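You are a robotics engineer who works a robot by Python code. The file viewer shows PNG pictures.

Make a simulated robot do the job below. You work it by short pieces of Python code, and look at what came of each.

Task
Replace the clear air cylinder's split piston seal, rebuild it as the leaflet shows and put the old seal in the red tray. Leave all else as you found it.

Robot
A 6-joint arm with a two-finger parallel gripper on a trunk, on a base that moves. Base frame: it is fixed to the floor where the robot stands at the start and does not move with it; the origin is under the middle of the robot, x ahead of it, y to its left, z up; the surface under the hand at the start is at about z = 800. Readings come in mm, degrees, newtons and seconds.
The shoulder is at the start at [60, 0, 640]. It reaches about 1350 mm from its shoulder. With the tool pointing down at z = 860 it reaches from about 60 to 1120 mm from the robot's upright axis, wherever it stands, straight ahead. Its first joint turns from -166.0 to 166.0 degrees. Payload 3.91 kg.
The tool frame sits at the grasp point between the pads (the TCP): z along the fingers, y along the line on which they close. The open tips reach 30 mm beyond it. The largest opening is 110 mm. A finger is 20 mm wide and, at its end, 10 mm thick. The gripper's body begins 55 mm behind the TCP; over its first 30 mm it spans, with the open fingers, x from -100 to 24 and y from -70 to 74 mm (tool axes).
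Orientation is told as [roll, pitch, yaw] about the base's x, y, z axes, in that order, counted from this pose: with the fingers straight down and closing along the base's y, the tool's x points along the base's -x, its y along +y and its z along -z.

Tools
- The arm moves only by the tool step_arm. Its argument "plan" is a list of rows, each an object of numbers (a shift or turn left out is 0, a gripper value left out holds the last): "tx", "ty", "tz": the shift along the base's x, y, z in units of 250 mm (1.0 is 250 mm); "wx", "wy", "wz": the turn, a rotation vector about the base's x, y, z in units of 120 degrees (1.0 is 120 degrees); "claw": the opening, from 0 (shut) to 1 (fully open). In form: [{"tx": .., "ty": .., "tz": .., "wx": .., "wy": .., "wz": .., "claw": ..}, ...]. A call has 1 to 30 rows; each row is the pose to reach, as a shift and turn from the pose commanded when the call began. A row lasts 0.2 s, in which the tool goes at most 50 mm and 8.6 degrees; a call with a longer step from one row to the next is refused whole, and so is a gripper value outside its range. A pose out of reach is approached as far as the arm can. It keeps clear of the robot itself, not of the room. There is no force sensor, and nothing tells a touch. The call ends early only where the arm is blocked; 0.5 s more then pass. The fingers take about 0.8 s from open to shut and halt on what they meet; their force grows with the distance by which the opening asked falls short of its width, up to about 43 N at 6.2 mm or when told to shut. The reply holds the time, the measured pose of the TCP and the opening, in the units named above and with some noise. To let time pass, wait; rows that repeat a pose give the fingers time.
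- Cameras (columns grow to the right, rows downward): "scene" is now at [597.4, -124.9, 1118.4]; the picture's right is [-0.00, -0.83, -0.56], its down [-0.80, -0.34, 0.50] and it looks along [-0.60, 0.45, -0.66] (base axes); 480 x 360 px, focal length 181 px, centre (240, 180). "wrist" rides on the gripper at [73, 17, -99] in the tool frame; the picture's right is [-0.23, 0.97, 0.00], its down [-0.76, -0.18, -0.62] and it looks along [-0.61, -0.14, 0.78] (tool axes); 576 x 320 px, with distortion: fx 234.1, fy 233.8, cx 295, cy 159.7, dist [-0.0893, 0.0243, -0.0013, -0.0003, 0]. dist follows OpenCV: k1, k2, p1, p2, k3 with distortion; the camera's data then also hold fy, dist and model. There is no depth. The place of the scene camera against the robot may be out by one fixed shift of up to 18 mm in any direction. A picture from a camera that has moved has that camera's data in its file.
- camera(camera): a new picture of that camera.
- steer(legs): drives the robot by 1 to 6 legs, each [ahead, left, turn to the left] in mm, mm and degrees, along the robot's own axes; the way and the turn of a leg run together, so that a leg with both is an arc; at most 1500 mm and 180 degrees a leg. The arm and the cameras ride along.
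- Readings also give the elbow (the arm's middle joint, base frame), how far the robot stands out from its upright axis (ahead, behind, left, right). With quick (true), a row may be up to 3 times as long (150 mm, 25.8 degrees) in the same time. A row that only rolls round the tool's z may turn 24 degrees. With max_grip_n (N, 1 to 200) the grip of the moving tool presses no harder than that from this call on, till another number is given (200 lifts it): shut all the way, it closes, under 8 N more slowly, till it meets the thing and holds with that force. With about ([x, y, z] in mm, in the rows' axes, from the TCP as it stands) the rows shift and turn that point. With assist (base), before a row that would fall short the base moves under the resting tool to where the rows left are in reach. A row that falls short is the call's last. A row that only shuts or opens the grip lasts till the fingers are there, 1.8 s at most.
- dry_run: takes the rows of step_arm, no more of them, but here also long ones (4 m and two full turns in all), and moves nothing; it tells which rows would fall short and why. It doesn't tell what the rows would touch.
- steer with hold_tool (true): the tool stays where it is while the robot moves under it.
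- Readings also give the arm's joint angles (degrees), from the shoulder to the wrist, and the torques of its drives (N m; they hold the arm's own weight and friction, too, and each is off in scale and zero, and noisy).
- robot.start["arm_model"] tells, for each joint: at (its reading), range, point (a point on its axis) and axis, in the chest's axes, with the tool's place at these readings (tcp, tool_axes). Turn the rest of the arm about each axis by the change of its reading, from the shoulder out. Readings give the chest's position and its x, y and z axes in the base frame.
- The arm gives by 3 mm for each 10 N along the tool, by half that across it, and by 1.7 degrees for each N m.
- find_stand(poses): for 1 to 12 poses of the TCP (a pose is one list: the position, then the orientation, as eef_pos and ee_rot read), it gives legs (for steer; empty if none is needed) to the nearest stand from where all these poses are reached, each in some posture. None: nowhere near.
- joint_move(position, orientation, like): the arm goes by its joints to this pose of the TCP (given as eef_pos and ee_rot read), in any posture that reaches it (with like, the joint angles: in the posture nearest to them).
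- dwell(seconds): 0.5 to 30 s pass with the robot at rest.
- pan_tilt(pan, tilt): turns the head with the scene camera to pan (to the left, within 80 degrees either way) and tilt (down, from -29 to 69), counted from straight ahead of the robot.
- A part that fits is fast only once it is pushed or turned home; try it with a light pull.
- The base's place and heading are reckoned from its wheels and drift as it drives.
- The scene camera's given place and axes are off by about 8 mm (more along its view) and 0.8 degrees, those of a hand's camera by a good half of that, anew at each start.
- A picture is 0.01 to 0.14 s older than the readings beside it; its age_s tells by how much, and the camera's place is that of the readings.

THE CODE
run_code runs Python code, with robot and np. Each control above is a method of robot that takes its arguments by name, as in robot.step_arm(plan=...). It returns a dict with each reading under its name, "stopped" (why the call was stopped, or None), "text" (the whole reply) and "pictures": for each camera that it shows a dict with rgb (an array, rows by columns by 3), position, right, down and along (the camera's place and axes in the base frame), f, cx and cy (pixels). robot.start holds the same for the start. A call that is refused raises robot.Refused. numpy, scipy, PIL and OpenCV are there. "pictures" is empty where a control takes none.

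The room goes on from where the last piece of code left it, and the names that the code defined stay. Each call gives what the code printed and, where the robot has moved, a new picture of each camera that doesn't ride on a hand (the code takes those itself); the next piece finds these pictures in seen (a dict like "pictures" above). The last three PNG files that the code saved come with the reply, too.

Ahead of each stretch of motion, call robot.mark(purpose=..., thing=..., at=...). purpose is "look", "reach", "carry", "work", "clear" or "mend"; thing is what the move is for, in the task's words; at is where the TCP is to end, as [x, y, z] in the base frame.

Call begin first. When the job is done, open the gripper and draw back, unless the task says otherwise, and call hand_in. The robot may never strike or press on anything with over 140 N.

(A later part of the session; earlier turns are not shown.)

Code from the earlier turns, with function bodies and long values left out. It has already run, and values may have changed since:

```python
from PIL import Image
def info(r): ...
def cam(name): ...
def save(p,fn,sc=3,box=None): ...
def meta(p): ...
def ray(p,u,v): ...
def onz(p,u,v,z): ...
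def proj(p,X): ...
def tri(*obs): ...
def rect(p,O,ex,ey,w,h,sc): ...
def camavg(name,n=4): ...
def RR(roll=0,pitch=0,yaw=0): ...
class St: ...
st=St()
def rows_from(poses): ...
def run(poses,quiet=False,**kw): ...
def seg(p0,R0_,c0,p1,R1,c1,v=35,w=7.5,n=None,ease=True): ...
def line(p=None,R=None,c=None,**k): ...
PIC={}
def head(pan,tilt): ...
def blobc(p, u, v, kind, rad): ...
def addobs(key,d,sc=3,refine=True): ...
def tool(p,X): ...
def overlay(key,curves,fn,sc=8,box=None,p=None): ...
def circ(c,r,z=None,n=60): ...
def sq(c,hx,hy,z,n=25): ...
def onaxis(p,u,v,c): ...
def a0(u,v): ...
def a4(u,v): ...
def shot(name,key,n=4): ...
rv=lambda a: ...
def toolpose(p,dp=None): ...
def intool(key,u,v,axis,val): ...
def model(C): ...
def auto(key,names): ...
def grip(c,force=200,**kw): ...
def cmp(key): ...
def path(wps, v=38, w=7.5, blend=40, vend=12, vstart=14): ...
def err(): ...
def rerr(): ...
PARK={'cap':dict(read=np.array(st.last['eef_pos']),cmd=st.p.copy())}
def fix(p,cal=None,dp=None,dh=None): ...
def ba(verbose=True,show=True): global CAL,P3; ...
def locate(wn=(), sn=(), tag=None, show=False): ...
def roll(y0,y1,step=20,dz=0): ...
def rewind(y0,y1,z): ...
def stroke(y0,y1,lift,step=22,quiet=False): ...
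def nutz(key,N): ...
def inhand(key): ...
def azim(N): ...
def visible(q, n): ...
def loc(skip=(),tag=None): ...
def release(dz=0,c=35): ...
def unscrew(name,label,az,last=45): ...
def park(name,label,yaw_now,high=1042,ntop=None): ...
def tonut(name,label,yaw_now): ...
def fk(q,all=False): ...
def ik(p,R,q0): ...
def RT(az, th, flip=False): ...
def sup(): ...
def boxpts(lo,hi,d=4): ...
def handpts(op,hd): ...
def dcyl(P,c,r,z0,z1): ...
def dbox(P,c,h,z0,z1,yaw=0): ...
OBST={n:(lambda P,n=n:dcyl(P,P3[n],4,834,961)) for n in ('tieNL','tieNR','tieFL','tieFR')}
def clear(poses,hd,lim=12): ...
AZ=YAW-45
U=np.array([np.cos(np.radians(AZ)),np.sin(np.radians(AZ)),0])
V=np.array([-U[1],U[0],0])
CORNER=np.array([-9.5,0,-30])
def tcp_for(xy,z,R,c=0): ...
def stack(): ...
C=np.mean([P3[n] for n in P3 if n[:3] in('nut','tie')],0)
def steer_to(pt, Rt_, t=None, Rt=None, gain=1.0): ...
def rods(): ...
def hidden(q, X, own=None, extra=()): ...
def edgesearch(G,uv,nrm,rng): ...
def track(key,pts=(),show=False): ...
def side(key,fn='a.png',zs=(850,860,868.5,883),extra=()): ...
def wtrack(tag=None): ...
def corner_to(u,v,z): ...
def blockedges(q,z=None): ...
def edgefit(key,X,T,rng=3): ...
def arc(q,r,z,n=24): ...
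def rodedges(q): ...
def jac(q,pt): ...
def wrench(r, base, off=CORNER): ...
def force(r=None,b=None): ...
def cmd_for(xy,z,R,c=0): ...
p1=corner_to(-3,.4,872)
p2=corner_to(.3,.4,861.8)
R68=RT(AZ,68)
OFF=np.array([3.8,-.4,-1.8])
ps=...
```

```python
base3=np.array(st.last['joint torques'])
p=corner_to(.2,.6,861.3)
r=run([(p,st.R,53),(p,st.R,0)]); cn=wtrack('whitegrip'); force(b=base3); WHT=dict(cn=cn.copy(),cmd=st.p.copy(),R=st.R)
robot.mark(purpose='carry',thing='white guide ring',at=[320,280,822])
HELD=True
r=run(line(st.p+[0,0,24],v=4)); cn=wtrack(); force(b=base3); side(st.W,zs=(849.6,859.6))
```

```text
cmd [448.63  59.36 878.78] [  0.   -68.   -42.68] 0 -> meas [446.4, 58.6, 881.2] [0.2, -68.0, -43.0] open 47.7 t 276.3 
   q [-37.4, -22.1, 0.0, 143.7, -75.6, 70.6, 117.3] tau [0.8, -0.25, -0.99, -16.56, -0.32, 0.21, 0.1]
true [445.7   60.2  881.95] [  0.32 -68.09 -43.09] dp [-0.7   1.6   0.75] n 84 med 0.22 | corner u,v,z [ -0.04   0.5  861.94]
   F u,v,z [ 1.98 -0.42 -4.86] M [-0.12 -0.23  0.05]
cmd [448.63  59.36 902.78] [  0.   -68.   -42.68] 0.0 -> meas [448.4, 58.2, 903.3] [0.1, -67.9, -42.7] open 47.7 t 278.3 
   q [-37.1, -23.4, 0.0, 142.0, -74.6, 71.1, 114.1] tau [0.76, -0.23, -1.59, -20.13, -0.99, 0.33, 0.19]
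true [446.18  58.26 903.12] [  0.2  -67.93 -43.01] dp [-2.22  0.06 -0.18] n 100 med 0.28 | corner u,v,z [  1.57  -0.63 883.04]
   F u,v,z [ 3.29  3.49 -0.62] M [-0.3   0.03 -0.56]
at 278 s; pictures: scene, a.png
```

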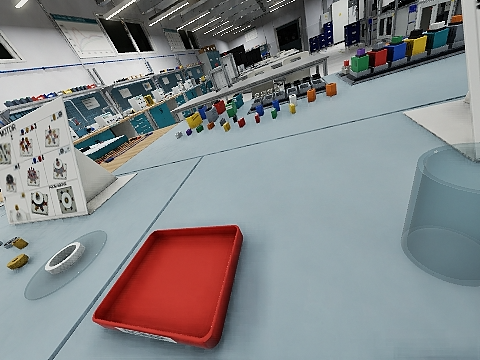

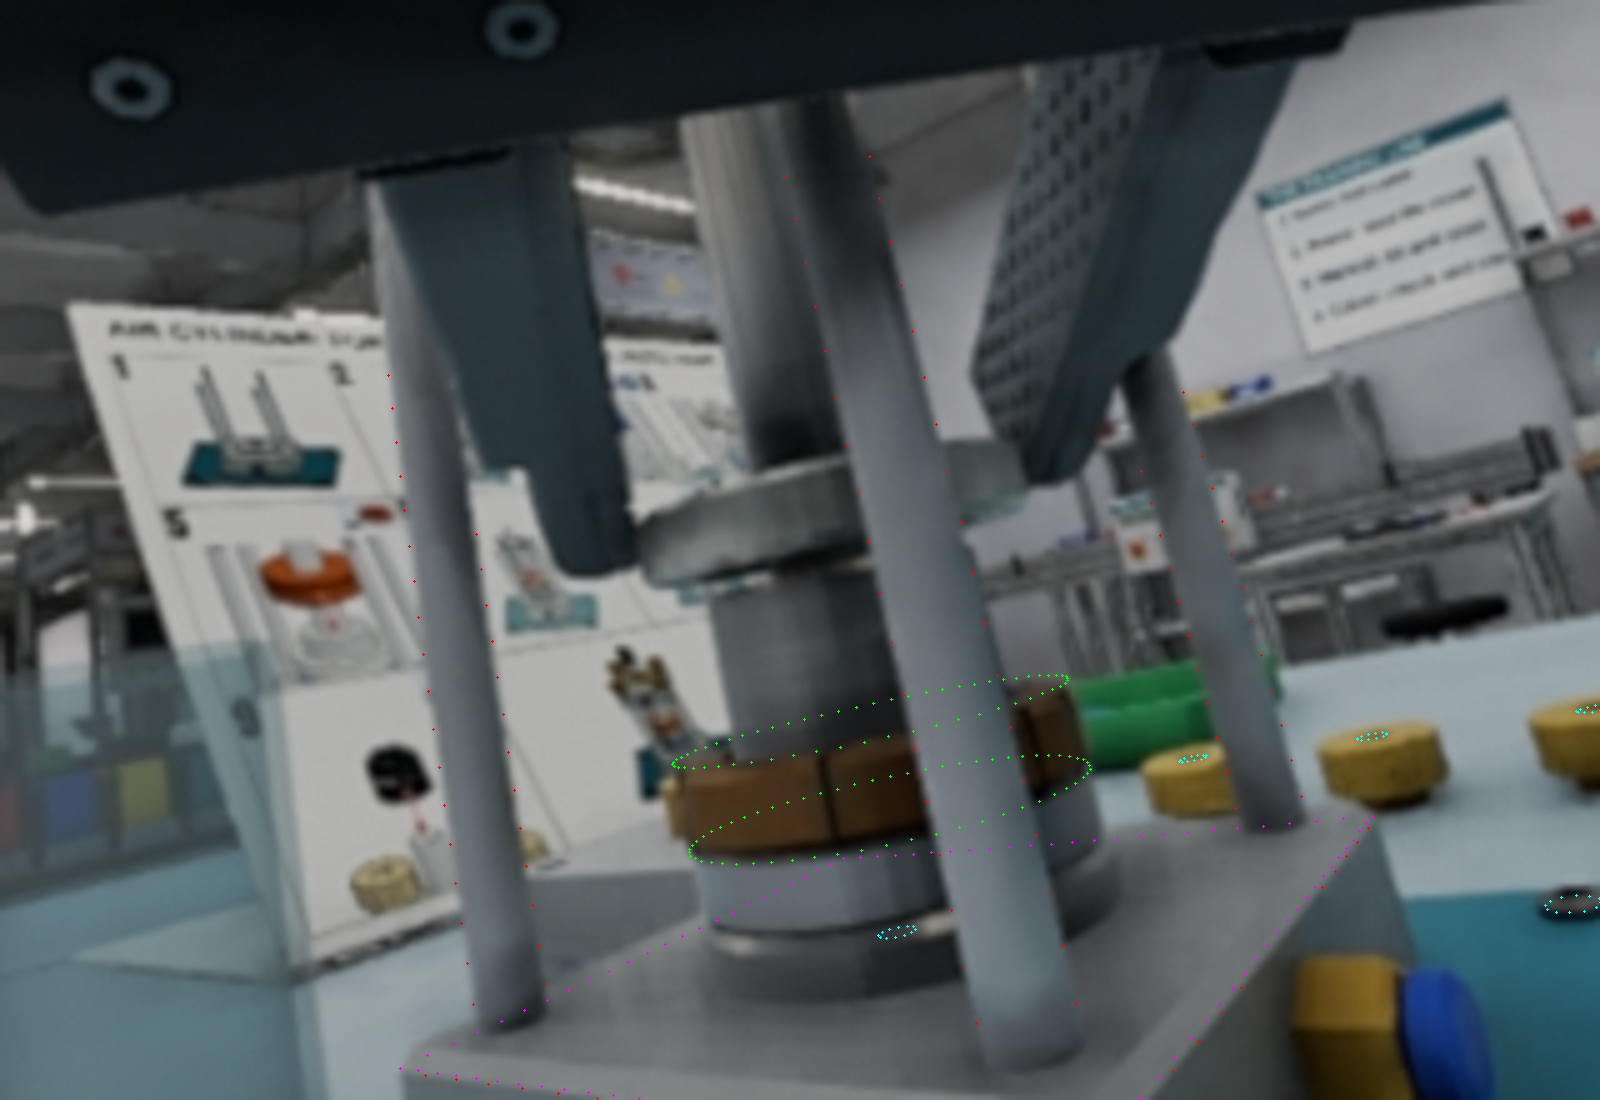

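```python
WHP=(332,275)
OFFP=np.array([1.0,1.2,-2.0])   # command minus reading at the bench's front left
def cmdp(xy,z,R,c=0): return tcp_for(xy,z,R,c)+OFFP
top=corner_to(0,.3,1018)
ps=path([(top,None,None),(cmdp((WHP[0]+25,WHP[1]-35),1012,R68),None,None),(cmdp(WHP,930,R68),None,None),(cmdp(WHP,811,R68),None,None)],blend=[14,45,30],v=32,vstart=12)
print(len(ps),clear([(p-OFF,R,48) for p,R,c in ps[3:]],(60,20),15)); print(robot.dry_run(plan=rows_from(ps))['text'])
print([np.round([(p+R.apply(CORNER)-OFF-C)@U,(p+R.apply(CORNER)-OFF)[2]]).tolist() for p,R,c in ps[:9]])
r=run(ps); base2=np.array(r['joint torques'])
cn=RR(*r['ee_rot']).apply(CORNER)+r['eef_pos'];print('corner by reading',cn)
r=run(line(st.p+[0,0,801.8-cn[2]],v=3)); force(b=base2)
cn=RR(*r['ee_rot']).apply(CORNER)+r['eef_pos'];print('corner by reading',cn)
def look(key,fn='a.png',box=None,sc=3):
    shot('wrist',key);im=Image.fromarray(PIC[key]['rgb']);im=im.crop(box) if box else im;im.rotate(180).resize((im.width*sc,im.height*sc),Image.BICUBIC).save(fn)
look('W24')
```

```text
21 {('finger', 'table'): 10.3}
every row is in reach
[[-1.0, 896.0], [-1.0, 917.0], [-1.0, 946.0], [-1.0, 977.0], [-2.0, 1008.0], [-21.0, 1019.0], [-51.0, 1018.0], [-81.0, 1017.0], [-111.0, 1016.0]]
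cmd [315.17 292.64 829.05] [  0.   -68.   -42.68] 0.0 -> meas [313.0, 293.8, 831.1] [0.0, -68.0, -42.6] open 47.7 t 283.1 
   q [-75.1, -5.1, 0.0, 136.2, -55.4, 94.5, 138.2] tau [0.43, -15.63, -0.85, -16.69, -0.59, 0.73, 0.14]
corner by reading [330.86 277.38 811.05]
cmd [315.17 292.64 819.79] [  0.   -68.   -42.68] 0.0 -> meas [312.4, 293.8, 822.6] [0.2, -68.0, -43.0] open 47.7 t 284.4 
   q [-75.1, -4.4, 0.0, 136.7, -55.3, 93.9, 139.2] tau [2.01, -14.0, -0.91, -14.86, -0.24, 0.03, 0.11]
   F u,v,z [ 3.75  1.44 -4.86] M [-0.09  0.07 -0.11]
corner by reading [330.21 277.33 802.55]
at 284 s; pictures: scene, a.png
```

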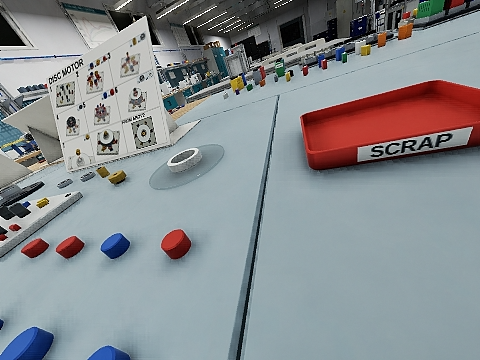

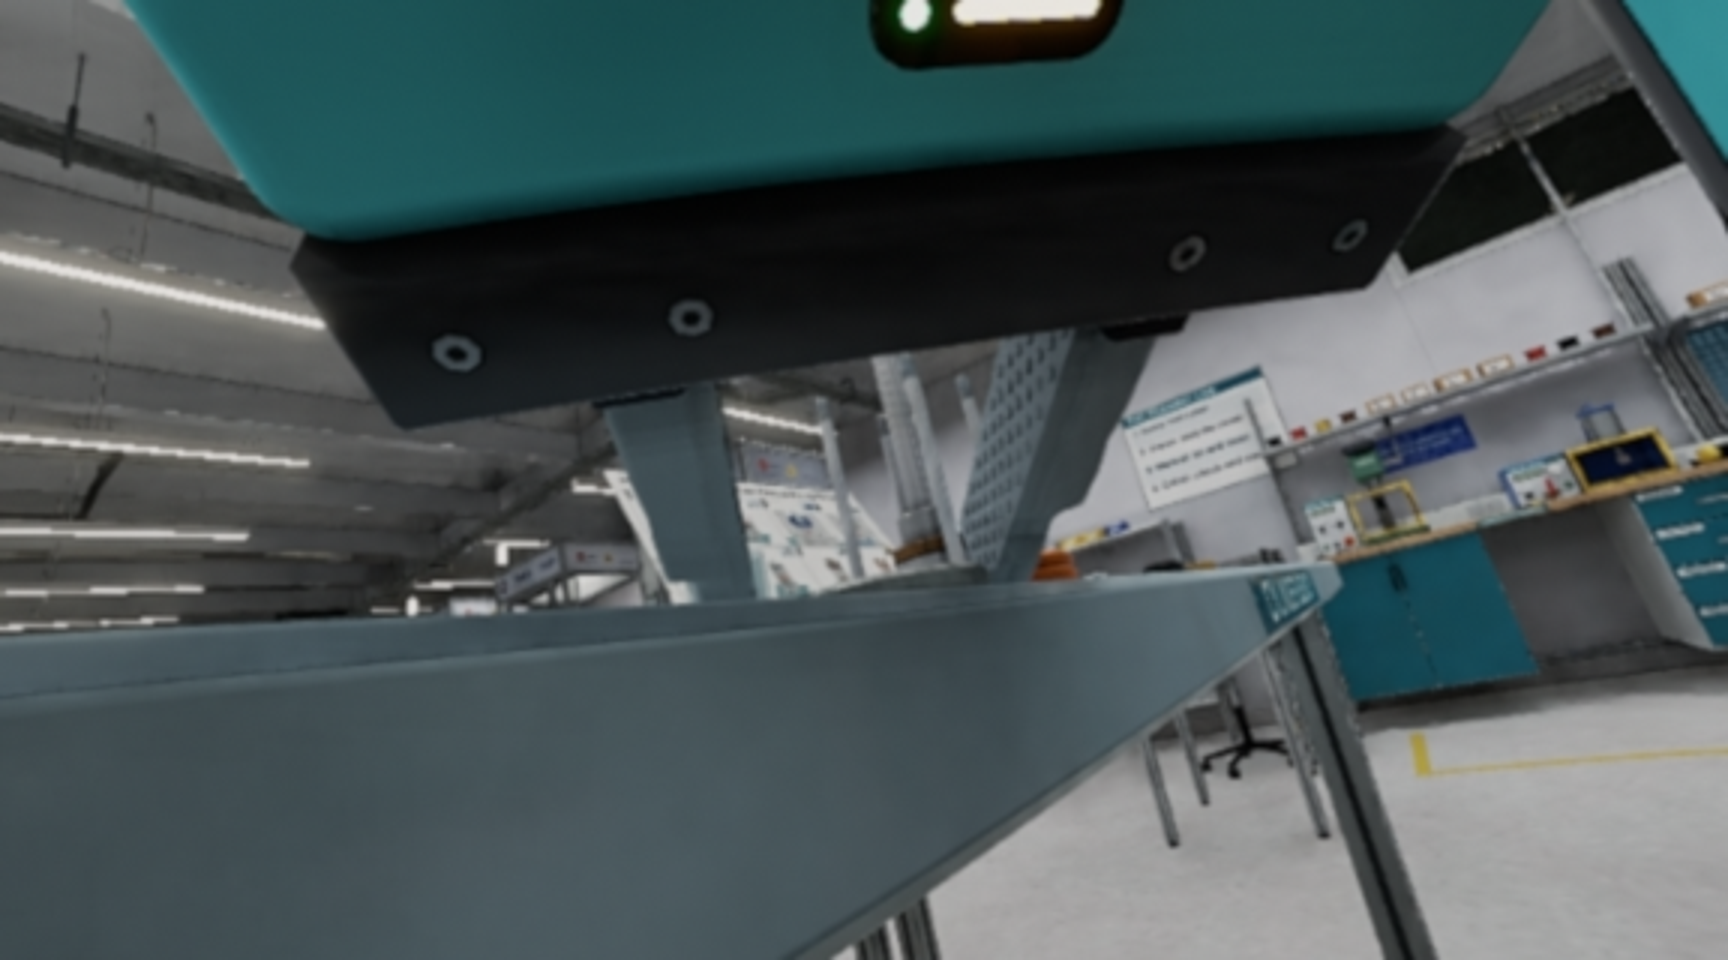

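```python
PARK['white']=dict(xy=cn[:2].copy(),cmd=st.p.copy(),R=st.R,read=np.array(r['eef_pos']))
robot.mark(purpose='clear',thing='white guide ring',at=list(st.p+[0,0,60]))
release(0.6,56); HELD=False
R70=RT(AZ,70); OFF=np.array([3.0,-.3,-2.3])
robot.mark(purpose='reach',thing='old seal',at=list(tcp_for(C,853,R70)))
ps=path([(st.p+[0,0,78],R68,56),(cmd_for(C,885,R70,-105),R70,56),(cmd_for(C,872,R70,-18),R70,55)],blend=[22,30],v=30,vend=10)
OBST['white']=lambda P:dcyl(P,PARK['white']['xy'],24,800,808.5)
print(len(ps),clear([(p-OFF,R,c) for p,R,c in ps],(60,20),16))
r=run(ps); cn=wtrack(); side(st.W,zs=(849.6,859.6)); base3=np.array(r['joint torques'])
```

```text
14 {('finger', 'table'): 14.7, ('finger', 'white'): 7.0, ('finger', 'tieNR'): 10.1, ('finger', 'tieFL'): 10.4}
cmd [434.68  72.14 888.89] [ -0.   -70.   -42.68] 55 -> meas [433.0, 71.6, 888.8] [0.3, -69.9, -42.7] open 55.8 t 289.7 
   q [-41.2, -22.7, 0.0, 144.0, -75.7, 74.5, 118.4] tau [0.06, -1.11, -1.79, -18.95, -0.8, 0.57, 0.23]
true [432.11  71.51 888.5 ] [  0.75 -70.06 -43.12] dp [-0.89 -0.09 -0.3 ] n 91 med 0.21 | corner u,v,z [-17.03  -0.19 869.34]
at 290 s; pictures: scene, a.png
```

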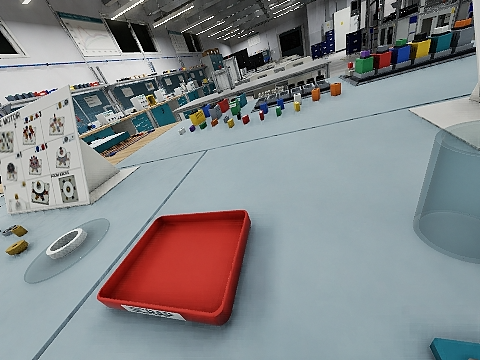

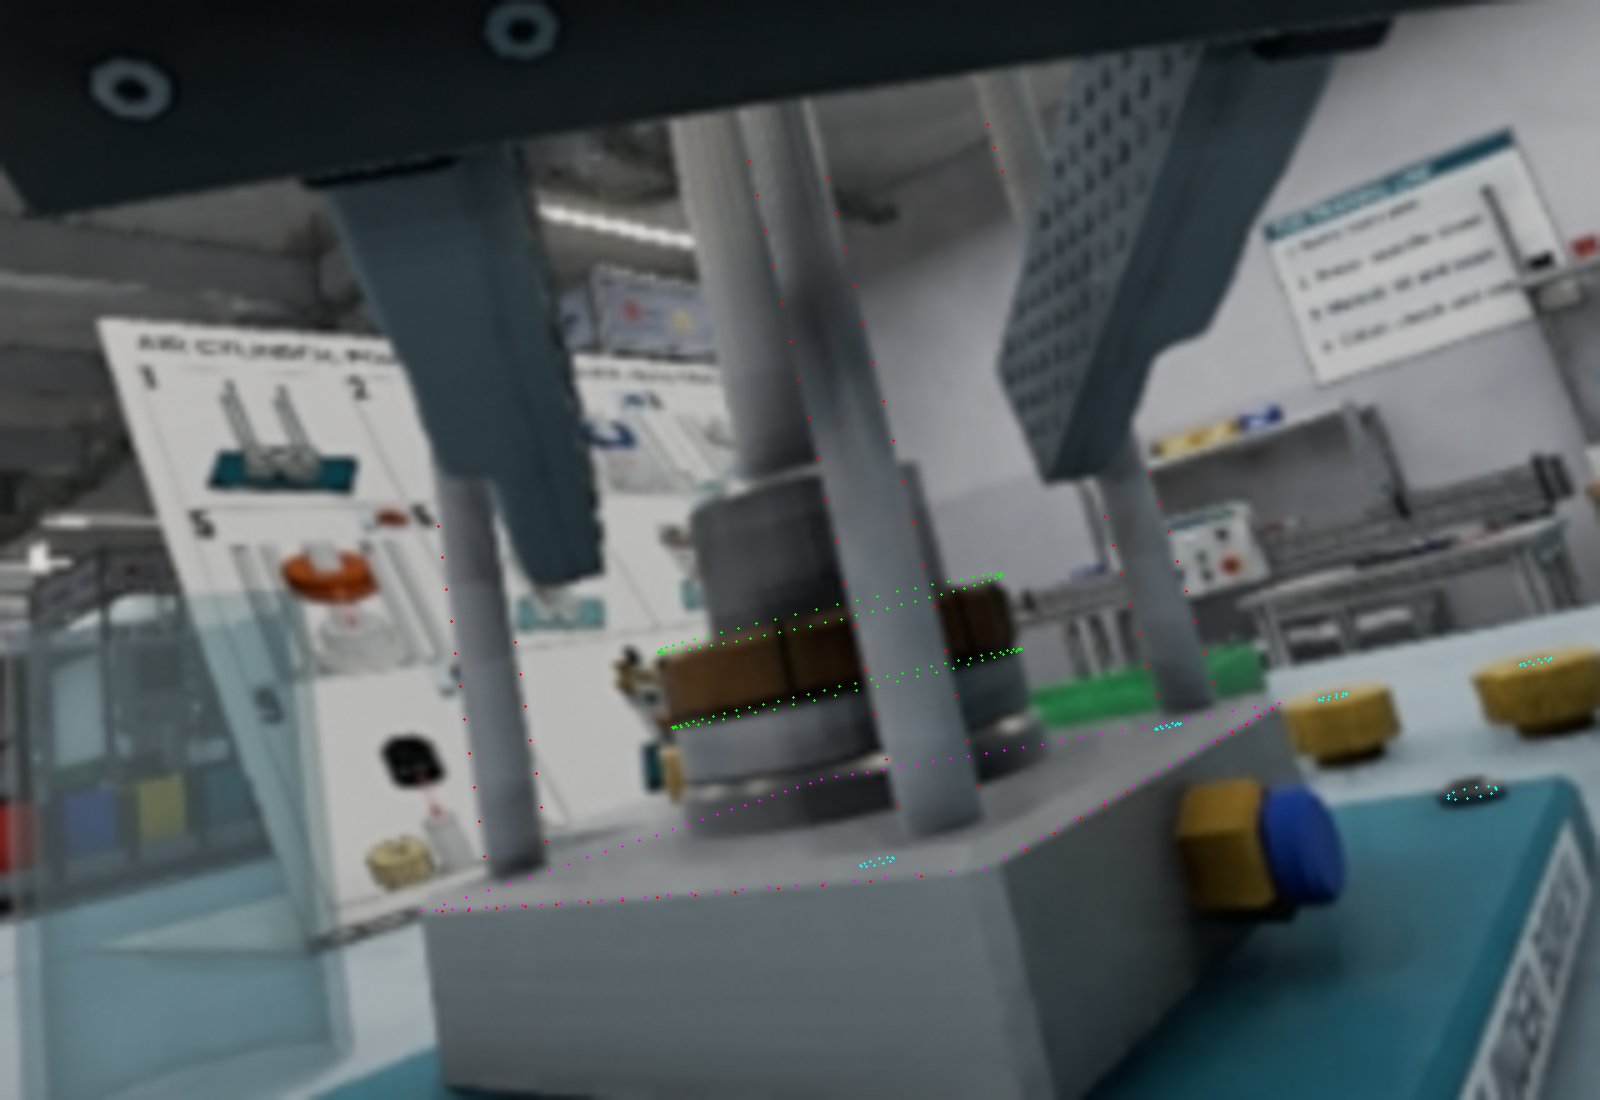

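```python
p1=corner_to(-2,-.4,863);p2=corner_to(0,-.4,853)
r=run(path([(p1,None,55),(p2,None,55)],v=7,vend=5,vstart=7,blend=6)); cn=wtrack(); force(b=base3); side(st.W,zs=(849.6,859.6))
```

```text
cmd [447.05  60.44 872.55] [ -0.   -70.   -42.68] 55 -> meas [445.4, 60.2, 874.3] [0.2, -69.9, -42.6] open 55.8 t 291.1 
   q [-38.2, -21.4, 0.0, 145.0, -77.8, 71.6, 120.2] tau [-0.11, -1.49, -2.21, -18.4, -0.94, 0.33, 0.21]
true [444.63  61.64 873.37] [  0.31 -69.96 -42.67] dp [-0.77  1.44 -0.93] n 64 med 0.22 | corner u,v,z [ -1.17   1.   854.17]
   F u,v,z [-0.03 -0.86 -0.45] M [ 0.14 -0.08  0.42]
at 291 s; pictures: scene, a.png
```

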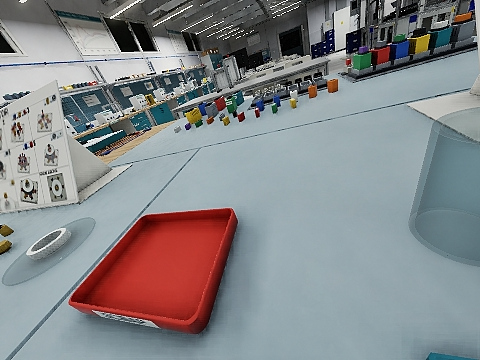

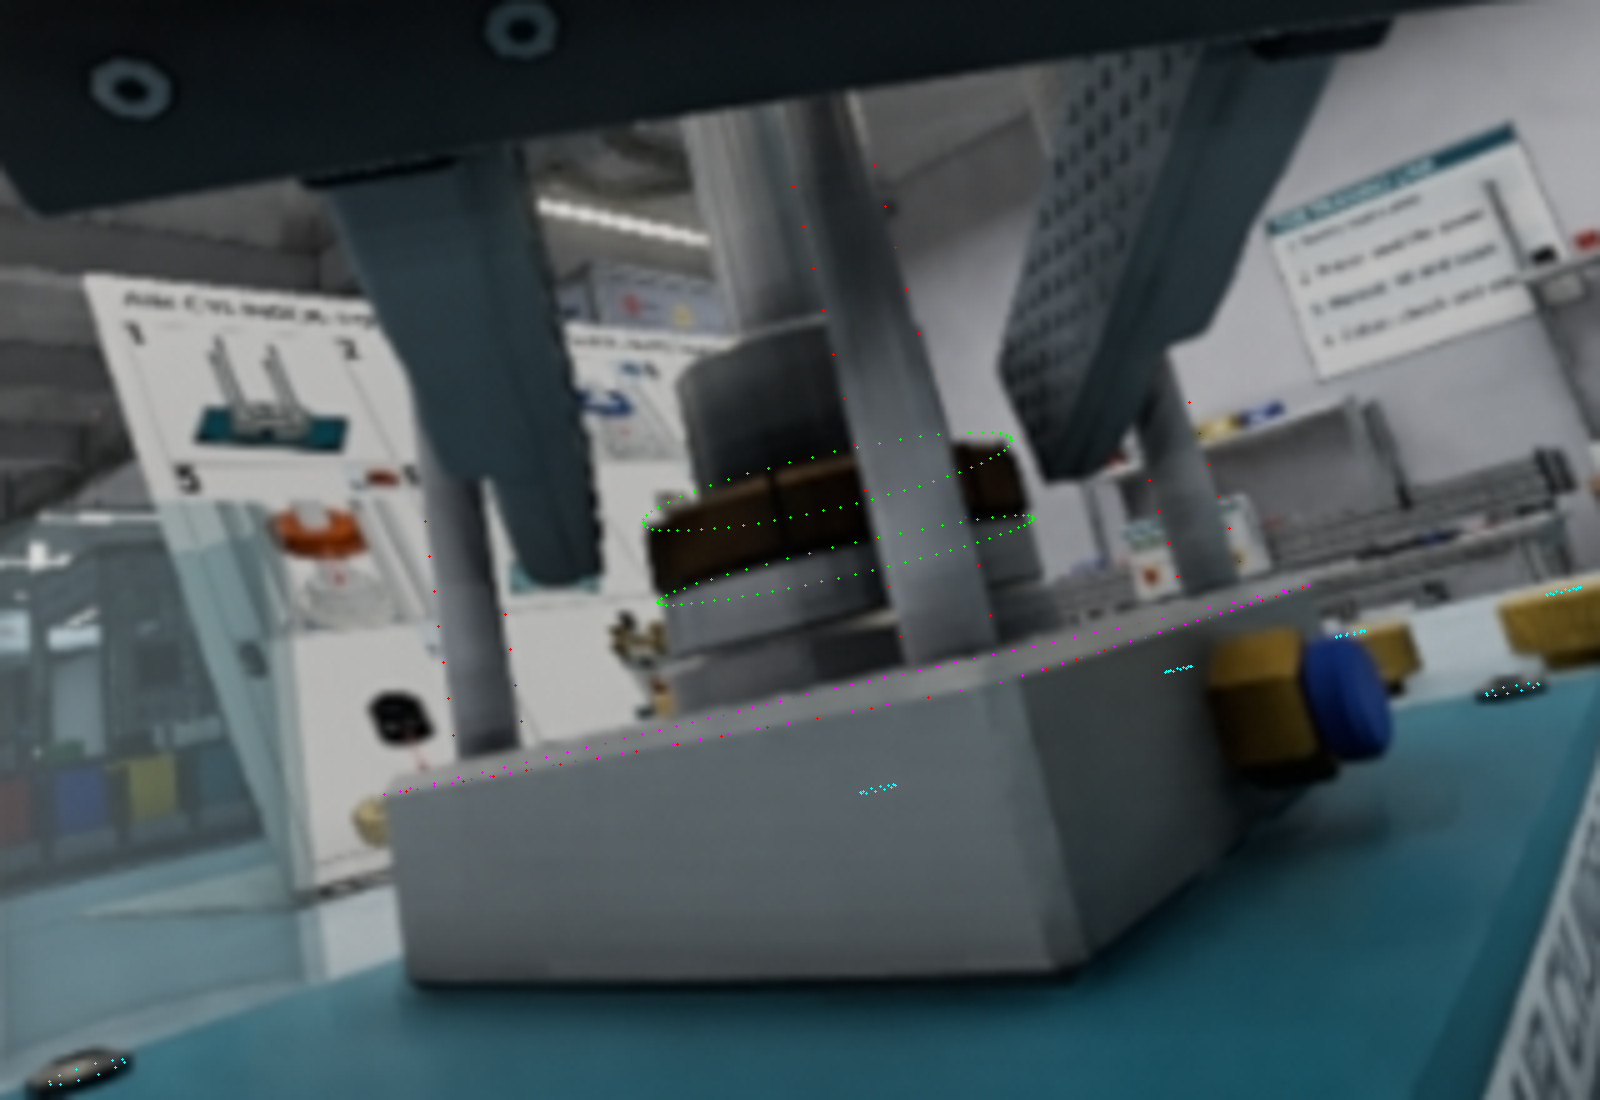

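```python
base3=np.array(st.last['joint torques'])
robot.mark(purpose='work',thing='old seal',at=list(corner_to(.5,.3,862)))
p=corner_to(.6,.3,852.6)
r=run([(p,st.R,55),(p,st.R,53),(p,st.R,0)]); cn=wtrack('sealgrip'); force(b=base3); SEAL=dict(cn=cn.copy(),cmd=st.p.copy(),R=st.R)
HELD=True
r=run(line(st.p+[0,0,11]-1.0*U,v=3)); cn=wtrack(); force(b=base3); side(st.W,zs=(842.8,849.6))
```

```text
cmd [447.87  58.73 870.98] [ -0.   -70.   -42.68] 0 -> meas [446.5, 58.0, 872.0] [-0.1, -69.7, -42.4] open 48.0 t 292.4 
   q [-37.8, -21.4, 0.0, 145.1, -77.8, 71.1, 120.0] tau [1.02, -2.07, -0.96, -19.26, -0.95, 0.6, 0.26]
true [445.11  59.39 871.85] [  0.03 -69.79 -42.5 ] dp [-1.39  1.39 -0.15] n 71 med 0.26 | corner u,v,z [  0.65  -0.4  852.58]
   F u,v,z [ 2.61 -0.57  1.55] M [ 0.03  0.37 -0.09]
cmd [447.14  59.4  881.98] [ -0.   -70.   -42.68] 0.0 -> meas [446.6, 58.5, 883.5] [0.0, -69.7, -42.4] open 48.0 t 293.7 
   q [-37.9, -22.2, 0.0, 144.2, -77.2, 71.6, 118.3] tau [0.16, -0.62, -1.05, -19.39, -0.85, 0.28, 0.15]
true [443.97  60.02 883.47] [  0.13 -69.78 -42.62] dp [-2.63  1.52 -0.03] n 85 med 0.27 | corner u,v,z [ -0.62  -0.71 864.19]
   F u,v,z [1.36 2.22 0.4 ] M [-0.24  0.29 -0.43]
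at 294 s; pictures: scene, a.png
```

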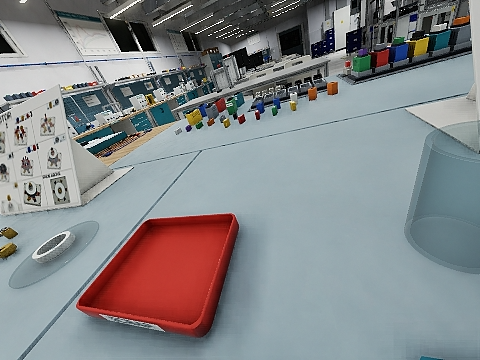

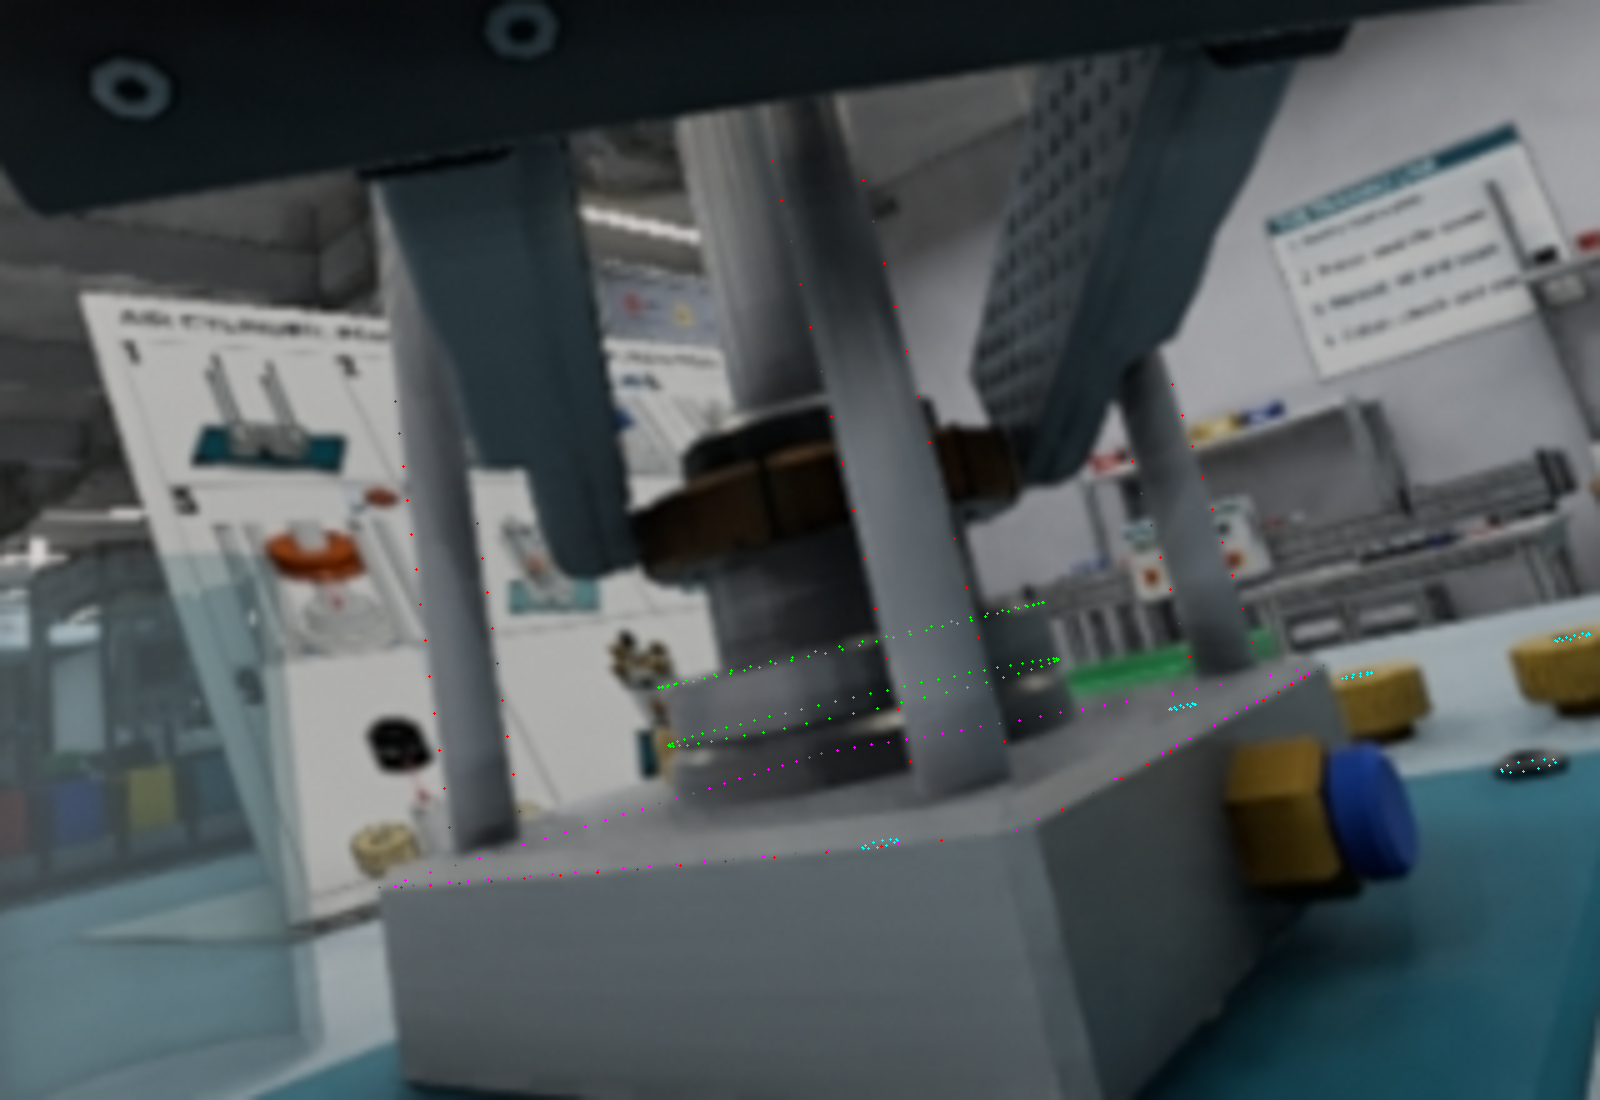

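```python
RED=(570,334); Rr=RT(2.5,56)
OBST['redwall']=lambda P:np.maximum(dbox(P,RED,(61,76),800,825,2.5),-dbox(P,RED,(56,71),803,900,2.5))
robot.mark(purpose='carry',thing='old seal',at=list(tcp_for(RED,812,Rr)))
p1=corner_to(.3,0,888);top=corner_to(0,0,1020)
ps=line(p1,v=6,ease=False); sv=st.p.copy(); st.p=p1
ps+=path([(top,None,None),(tcp_for((RED[0]-15,RED[1]-40),1010,RT(-8,60)),RT(-8,60),None),(tcp_for(RED,920,Rr),Rr,None),(tcp_for(RED,822,Rr)+[1,1,-1.5],Rr,None)],blend=[14,50,30],v=36,vstart=16); st.p=sv
print(len(ps),clear([(p,R,48) for p,R,c in ps[8:]],(60,20),20)); print(robot.dry_run(plan=rows_from(ps))['text'])
r=run(ps); base2=np.array(r['joint torques'])
cn=RR(*r['ee_rot']).apply(CORNER)+r['eef_pos'];print('corner by reading',cn)
head(0,28); shot('scene','S25');save(PIC['S25'],'b.png',3);look('W25')
```

```text
24 {('finger', 'redwall'): 17.1}
every row is in reach
cmd [551.46 334.15 845.15] [ -0.  -56.    2.5] 0.0 -> meas [551.2, 334.4, 845.9] [0.3, -55.9, 2.3] open 48.0 t 299.7 
   q [-45.6, -6.5, 0.0, 131.0, -78.3, 35.2, 103.5] tau [0.8, -17.57, -1.25, -18.84, -0.42, -0.01, 0.15]
corner by reading [570.69 335.34 821.21]
at 301 s; pictures: scene, b.png, a.png
```

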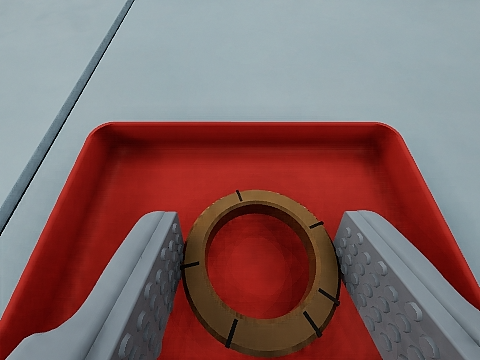

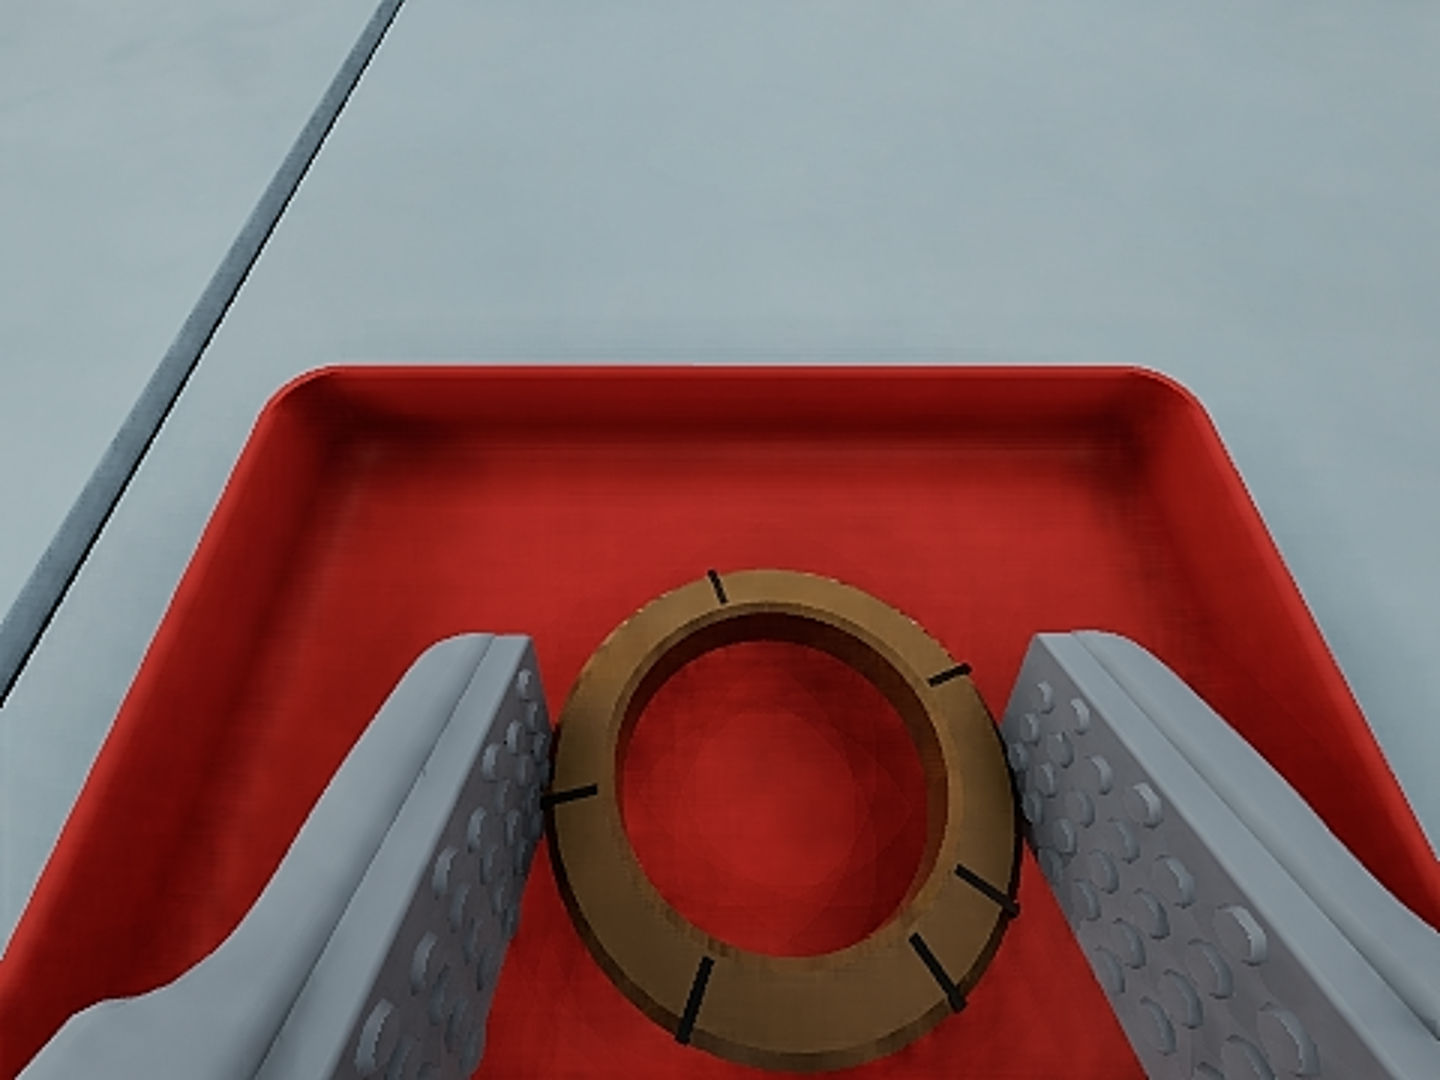

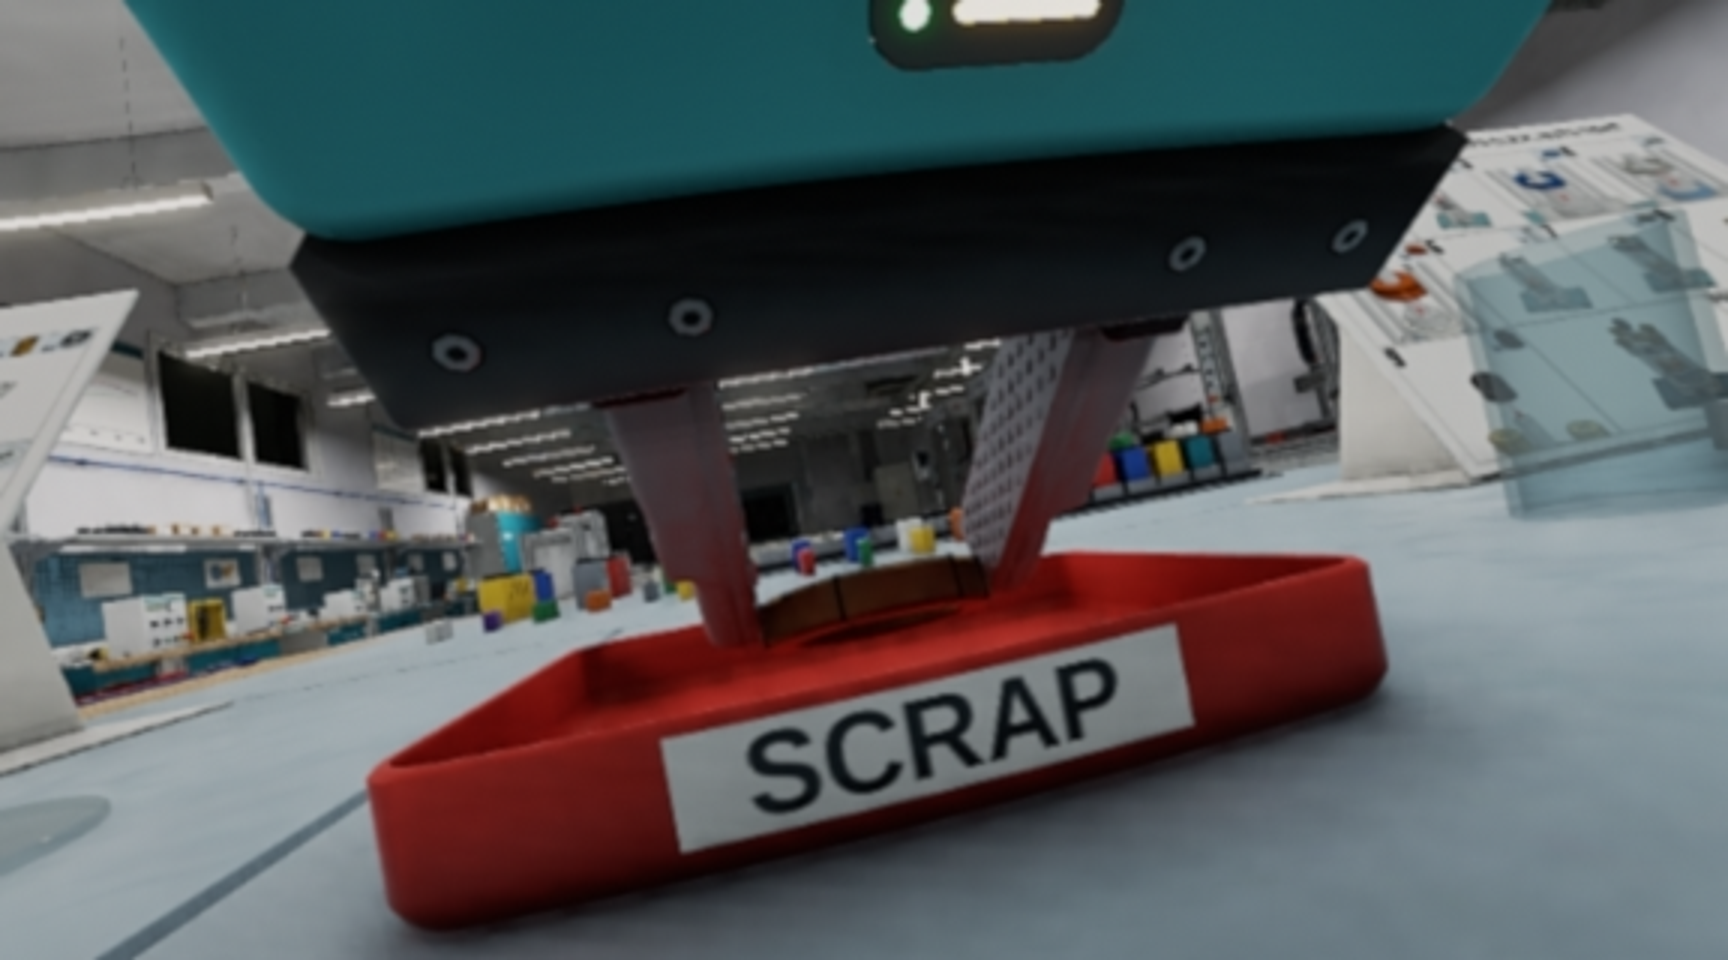

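```python
print(st.p, st.c, st.t)
print(PARK)
print({k:np.round(v,1).tolist() for k,v in P3.items()})
print(CORNER, AZ, U, V, OFF, OFFP)
print(OBST.keys() if isinstance(OBST,dict) else OBST)
import dis
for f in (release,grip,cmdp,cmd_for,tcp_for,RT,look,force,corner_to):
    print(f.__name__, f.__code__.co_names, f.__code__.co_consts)
look('W_red0')
print(st.last['text'][:1500])
```

```text
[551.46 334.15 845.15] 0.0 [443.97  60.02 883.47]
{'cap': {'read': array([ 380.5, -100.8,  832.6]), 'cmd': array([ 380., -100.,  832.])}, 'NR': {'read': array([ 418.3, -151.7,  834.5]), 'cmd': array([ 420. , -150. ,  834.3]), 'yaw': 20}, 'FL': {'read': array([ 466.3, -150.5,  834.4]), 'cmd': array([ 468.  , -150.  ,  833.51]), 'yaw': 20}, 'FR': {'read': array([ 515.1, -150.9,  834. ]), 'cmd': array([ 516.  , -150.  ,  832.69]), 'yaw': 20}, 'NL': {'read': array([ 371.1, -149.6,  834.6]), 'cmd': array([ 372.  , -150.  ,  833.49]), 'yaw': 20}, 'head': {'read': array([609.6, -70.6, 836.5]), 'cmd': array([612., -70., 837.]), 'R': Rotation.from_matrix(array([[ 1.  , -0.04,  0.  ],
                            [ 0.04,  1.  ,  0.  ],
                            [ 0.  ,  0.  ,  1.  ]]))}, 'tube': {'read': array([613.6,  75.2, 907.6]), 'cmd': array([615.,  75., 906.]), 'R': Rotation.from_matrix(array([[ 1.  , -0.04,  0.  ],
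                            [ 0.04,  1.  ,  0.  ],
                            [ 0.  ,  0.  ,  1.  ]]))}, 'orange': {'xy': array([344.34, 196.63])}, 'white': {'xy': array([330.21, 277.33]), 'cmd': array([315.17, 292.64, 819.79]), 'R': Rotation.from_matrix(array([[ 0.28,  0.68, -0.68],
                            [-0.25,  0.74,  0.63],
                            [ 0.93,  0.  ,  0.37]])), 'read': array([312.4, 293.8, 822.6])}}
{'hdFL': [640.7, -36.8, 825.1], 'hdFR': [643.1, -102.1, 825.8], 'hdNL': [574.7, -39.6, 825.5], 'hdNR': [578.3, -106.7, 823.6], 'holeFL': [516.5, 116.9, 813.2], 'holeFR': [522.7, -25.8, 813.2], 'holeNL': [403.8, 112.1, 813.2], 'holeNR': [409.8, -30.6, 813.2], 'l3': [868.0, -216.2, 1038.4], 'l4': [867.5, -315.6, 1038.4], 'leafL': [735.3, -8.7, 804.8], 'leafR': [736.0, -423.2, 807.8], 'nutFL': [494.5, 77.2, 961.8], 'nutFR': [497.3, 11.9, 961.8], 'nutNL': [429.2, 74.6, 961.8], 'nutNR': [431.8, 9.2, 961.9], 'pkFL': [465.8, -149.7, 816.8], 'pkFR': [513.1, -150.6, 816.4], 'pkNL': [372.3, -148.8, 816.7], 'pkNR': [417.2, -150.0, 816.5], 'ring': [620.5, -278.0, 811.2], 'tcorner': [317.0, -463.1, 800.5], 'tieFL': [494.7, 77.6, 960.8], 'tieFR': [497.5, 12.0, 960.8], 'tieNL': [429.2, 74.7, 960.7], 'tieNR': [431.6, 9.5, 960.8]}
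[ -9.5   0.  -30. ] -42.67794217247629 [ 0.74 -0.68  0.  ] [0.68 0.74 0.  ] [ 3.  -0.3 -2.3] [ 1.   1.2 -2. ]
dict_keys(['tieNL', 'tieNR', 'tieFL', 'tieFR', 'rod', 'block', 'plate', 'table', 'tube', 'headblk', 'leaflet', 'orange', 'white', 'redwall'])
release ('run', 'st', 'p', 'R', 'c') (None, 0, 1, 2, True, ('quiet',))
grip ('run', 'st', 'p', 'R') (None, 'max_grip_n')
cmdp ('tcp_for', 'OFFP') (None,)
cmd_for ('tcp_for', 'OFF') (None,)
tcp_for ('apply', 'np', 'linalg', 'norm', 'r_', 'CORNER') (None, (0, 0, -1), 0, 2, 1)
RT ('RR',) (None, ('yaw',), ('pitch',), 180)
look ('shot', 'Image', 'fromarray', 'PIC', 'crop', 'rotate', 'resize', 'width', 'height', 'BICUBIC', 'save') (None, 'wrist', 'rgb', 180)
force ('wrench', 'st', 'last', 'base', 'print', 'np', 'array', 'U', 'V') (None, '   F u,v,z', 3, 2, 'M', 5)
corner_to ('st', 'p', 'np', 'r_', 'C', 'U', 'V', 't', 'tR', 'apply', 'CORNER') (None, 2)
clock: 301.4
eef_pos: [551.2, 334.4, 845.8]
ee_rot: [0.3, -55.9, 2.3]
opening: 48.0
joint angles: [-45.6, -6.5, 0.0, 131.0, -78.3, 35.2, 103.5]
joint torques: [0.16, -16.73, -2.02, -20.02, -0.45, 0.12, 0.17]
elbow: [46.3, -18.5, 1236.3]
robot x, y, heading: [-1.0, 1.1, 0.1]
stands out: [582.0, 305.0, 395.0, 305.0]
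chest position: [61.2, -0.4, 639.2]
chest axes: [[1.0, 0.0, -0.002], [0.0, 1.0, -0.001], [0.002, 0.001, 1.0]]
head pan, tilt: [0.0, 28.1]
at 301 s; pictures: a.png
```

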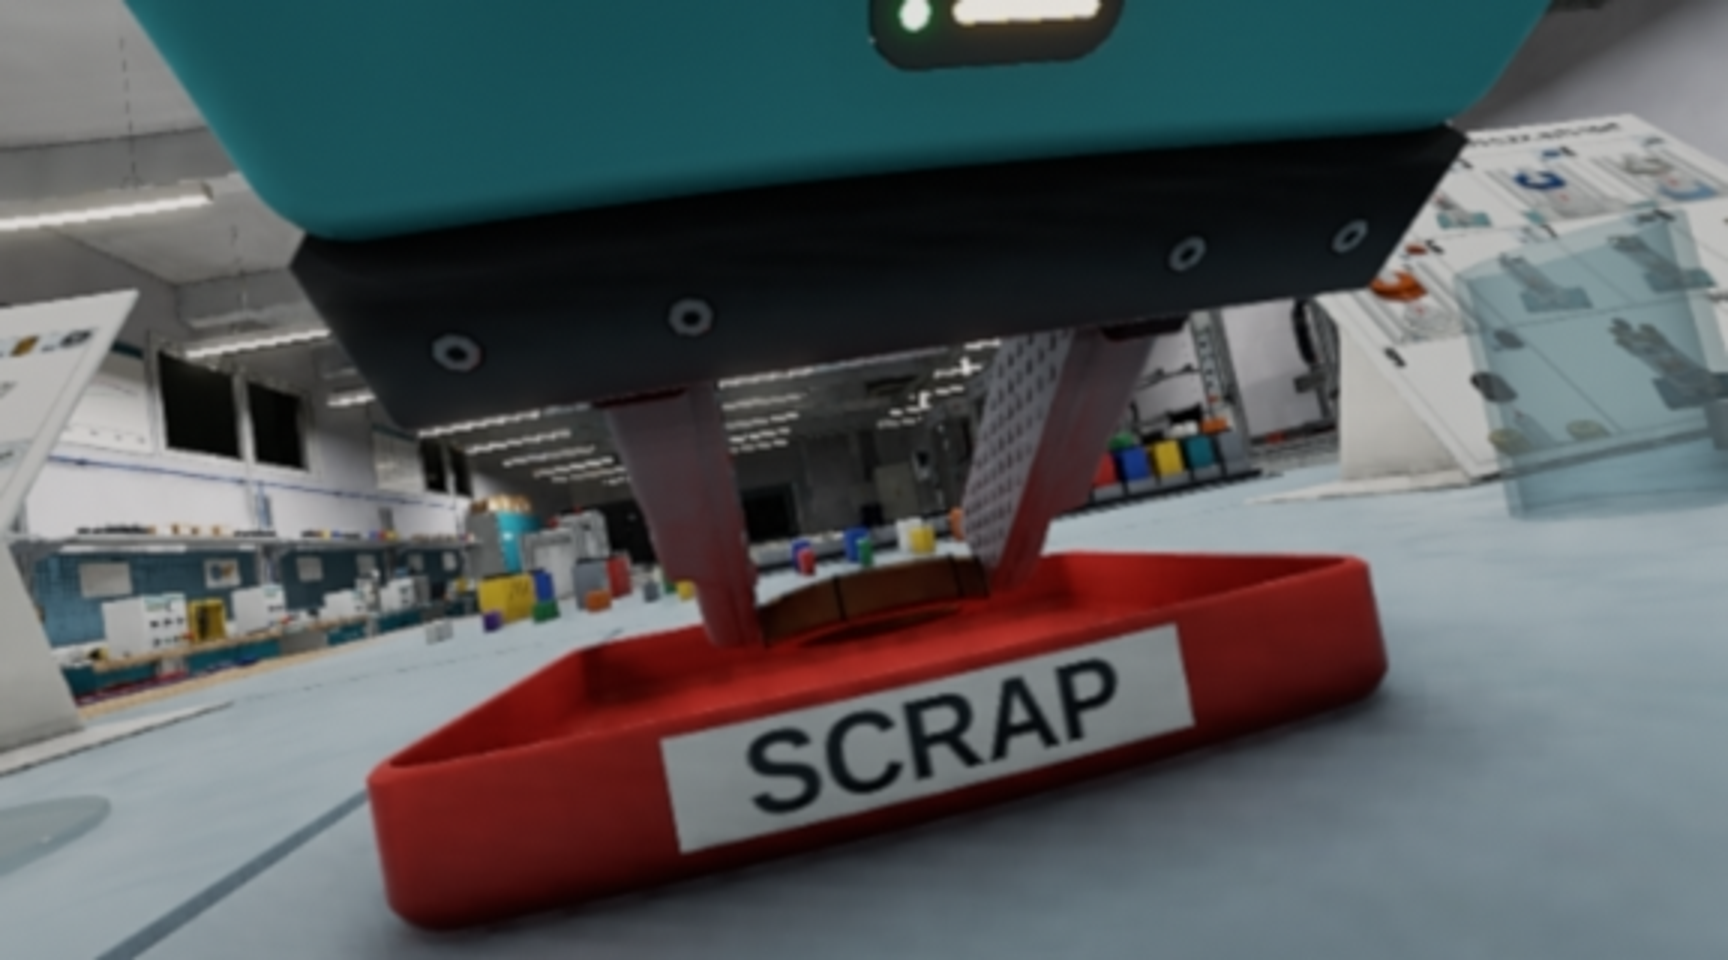

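```python
p=st.p+np.array([0,0,-9.0])
robot.mark(purpose='carry',thing='old seal',at=p.round(1).tolist())
line(p=p,v=6)
print(st.t+st.tR.apply(CORNER))
force(b=base2)
look('W_red1')
```

```text
[462.31  43.23 864.19]
   F u,v,z [-0.9   2.8   0.22] M [-0.29 -0.23 -0.54]
at 301 s; pictures: a.png
```

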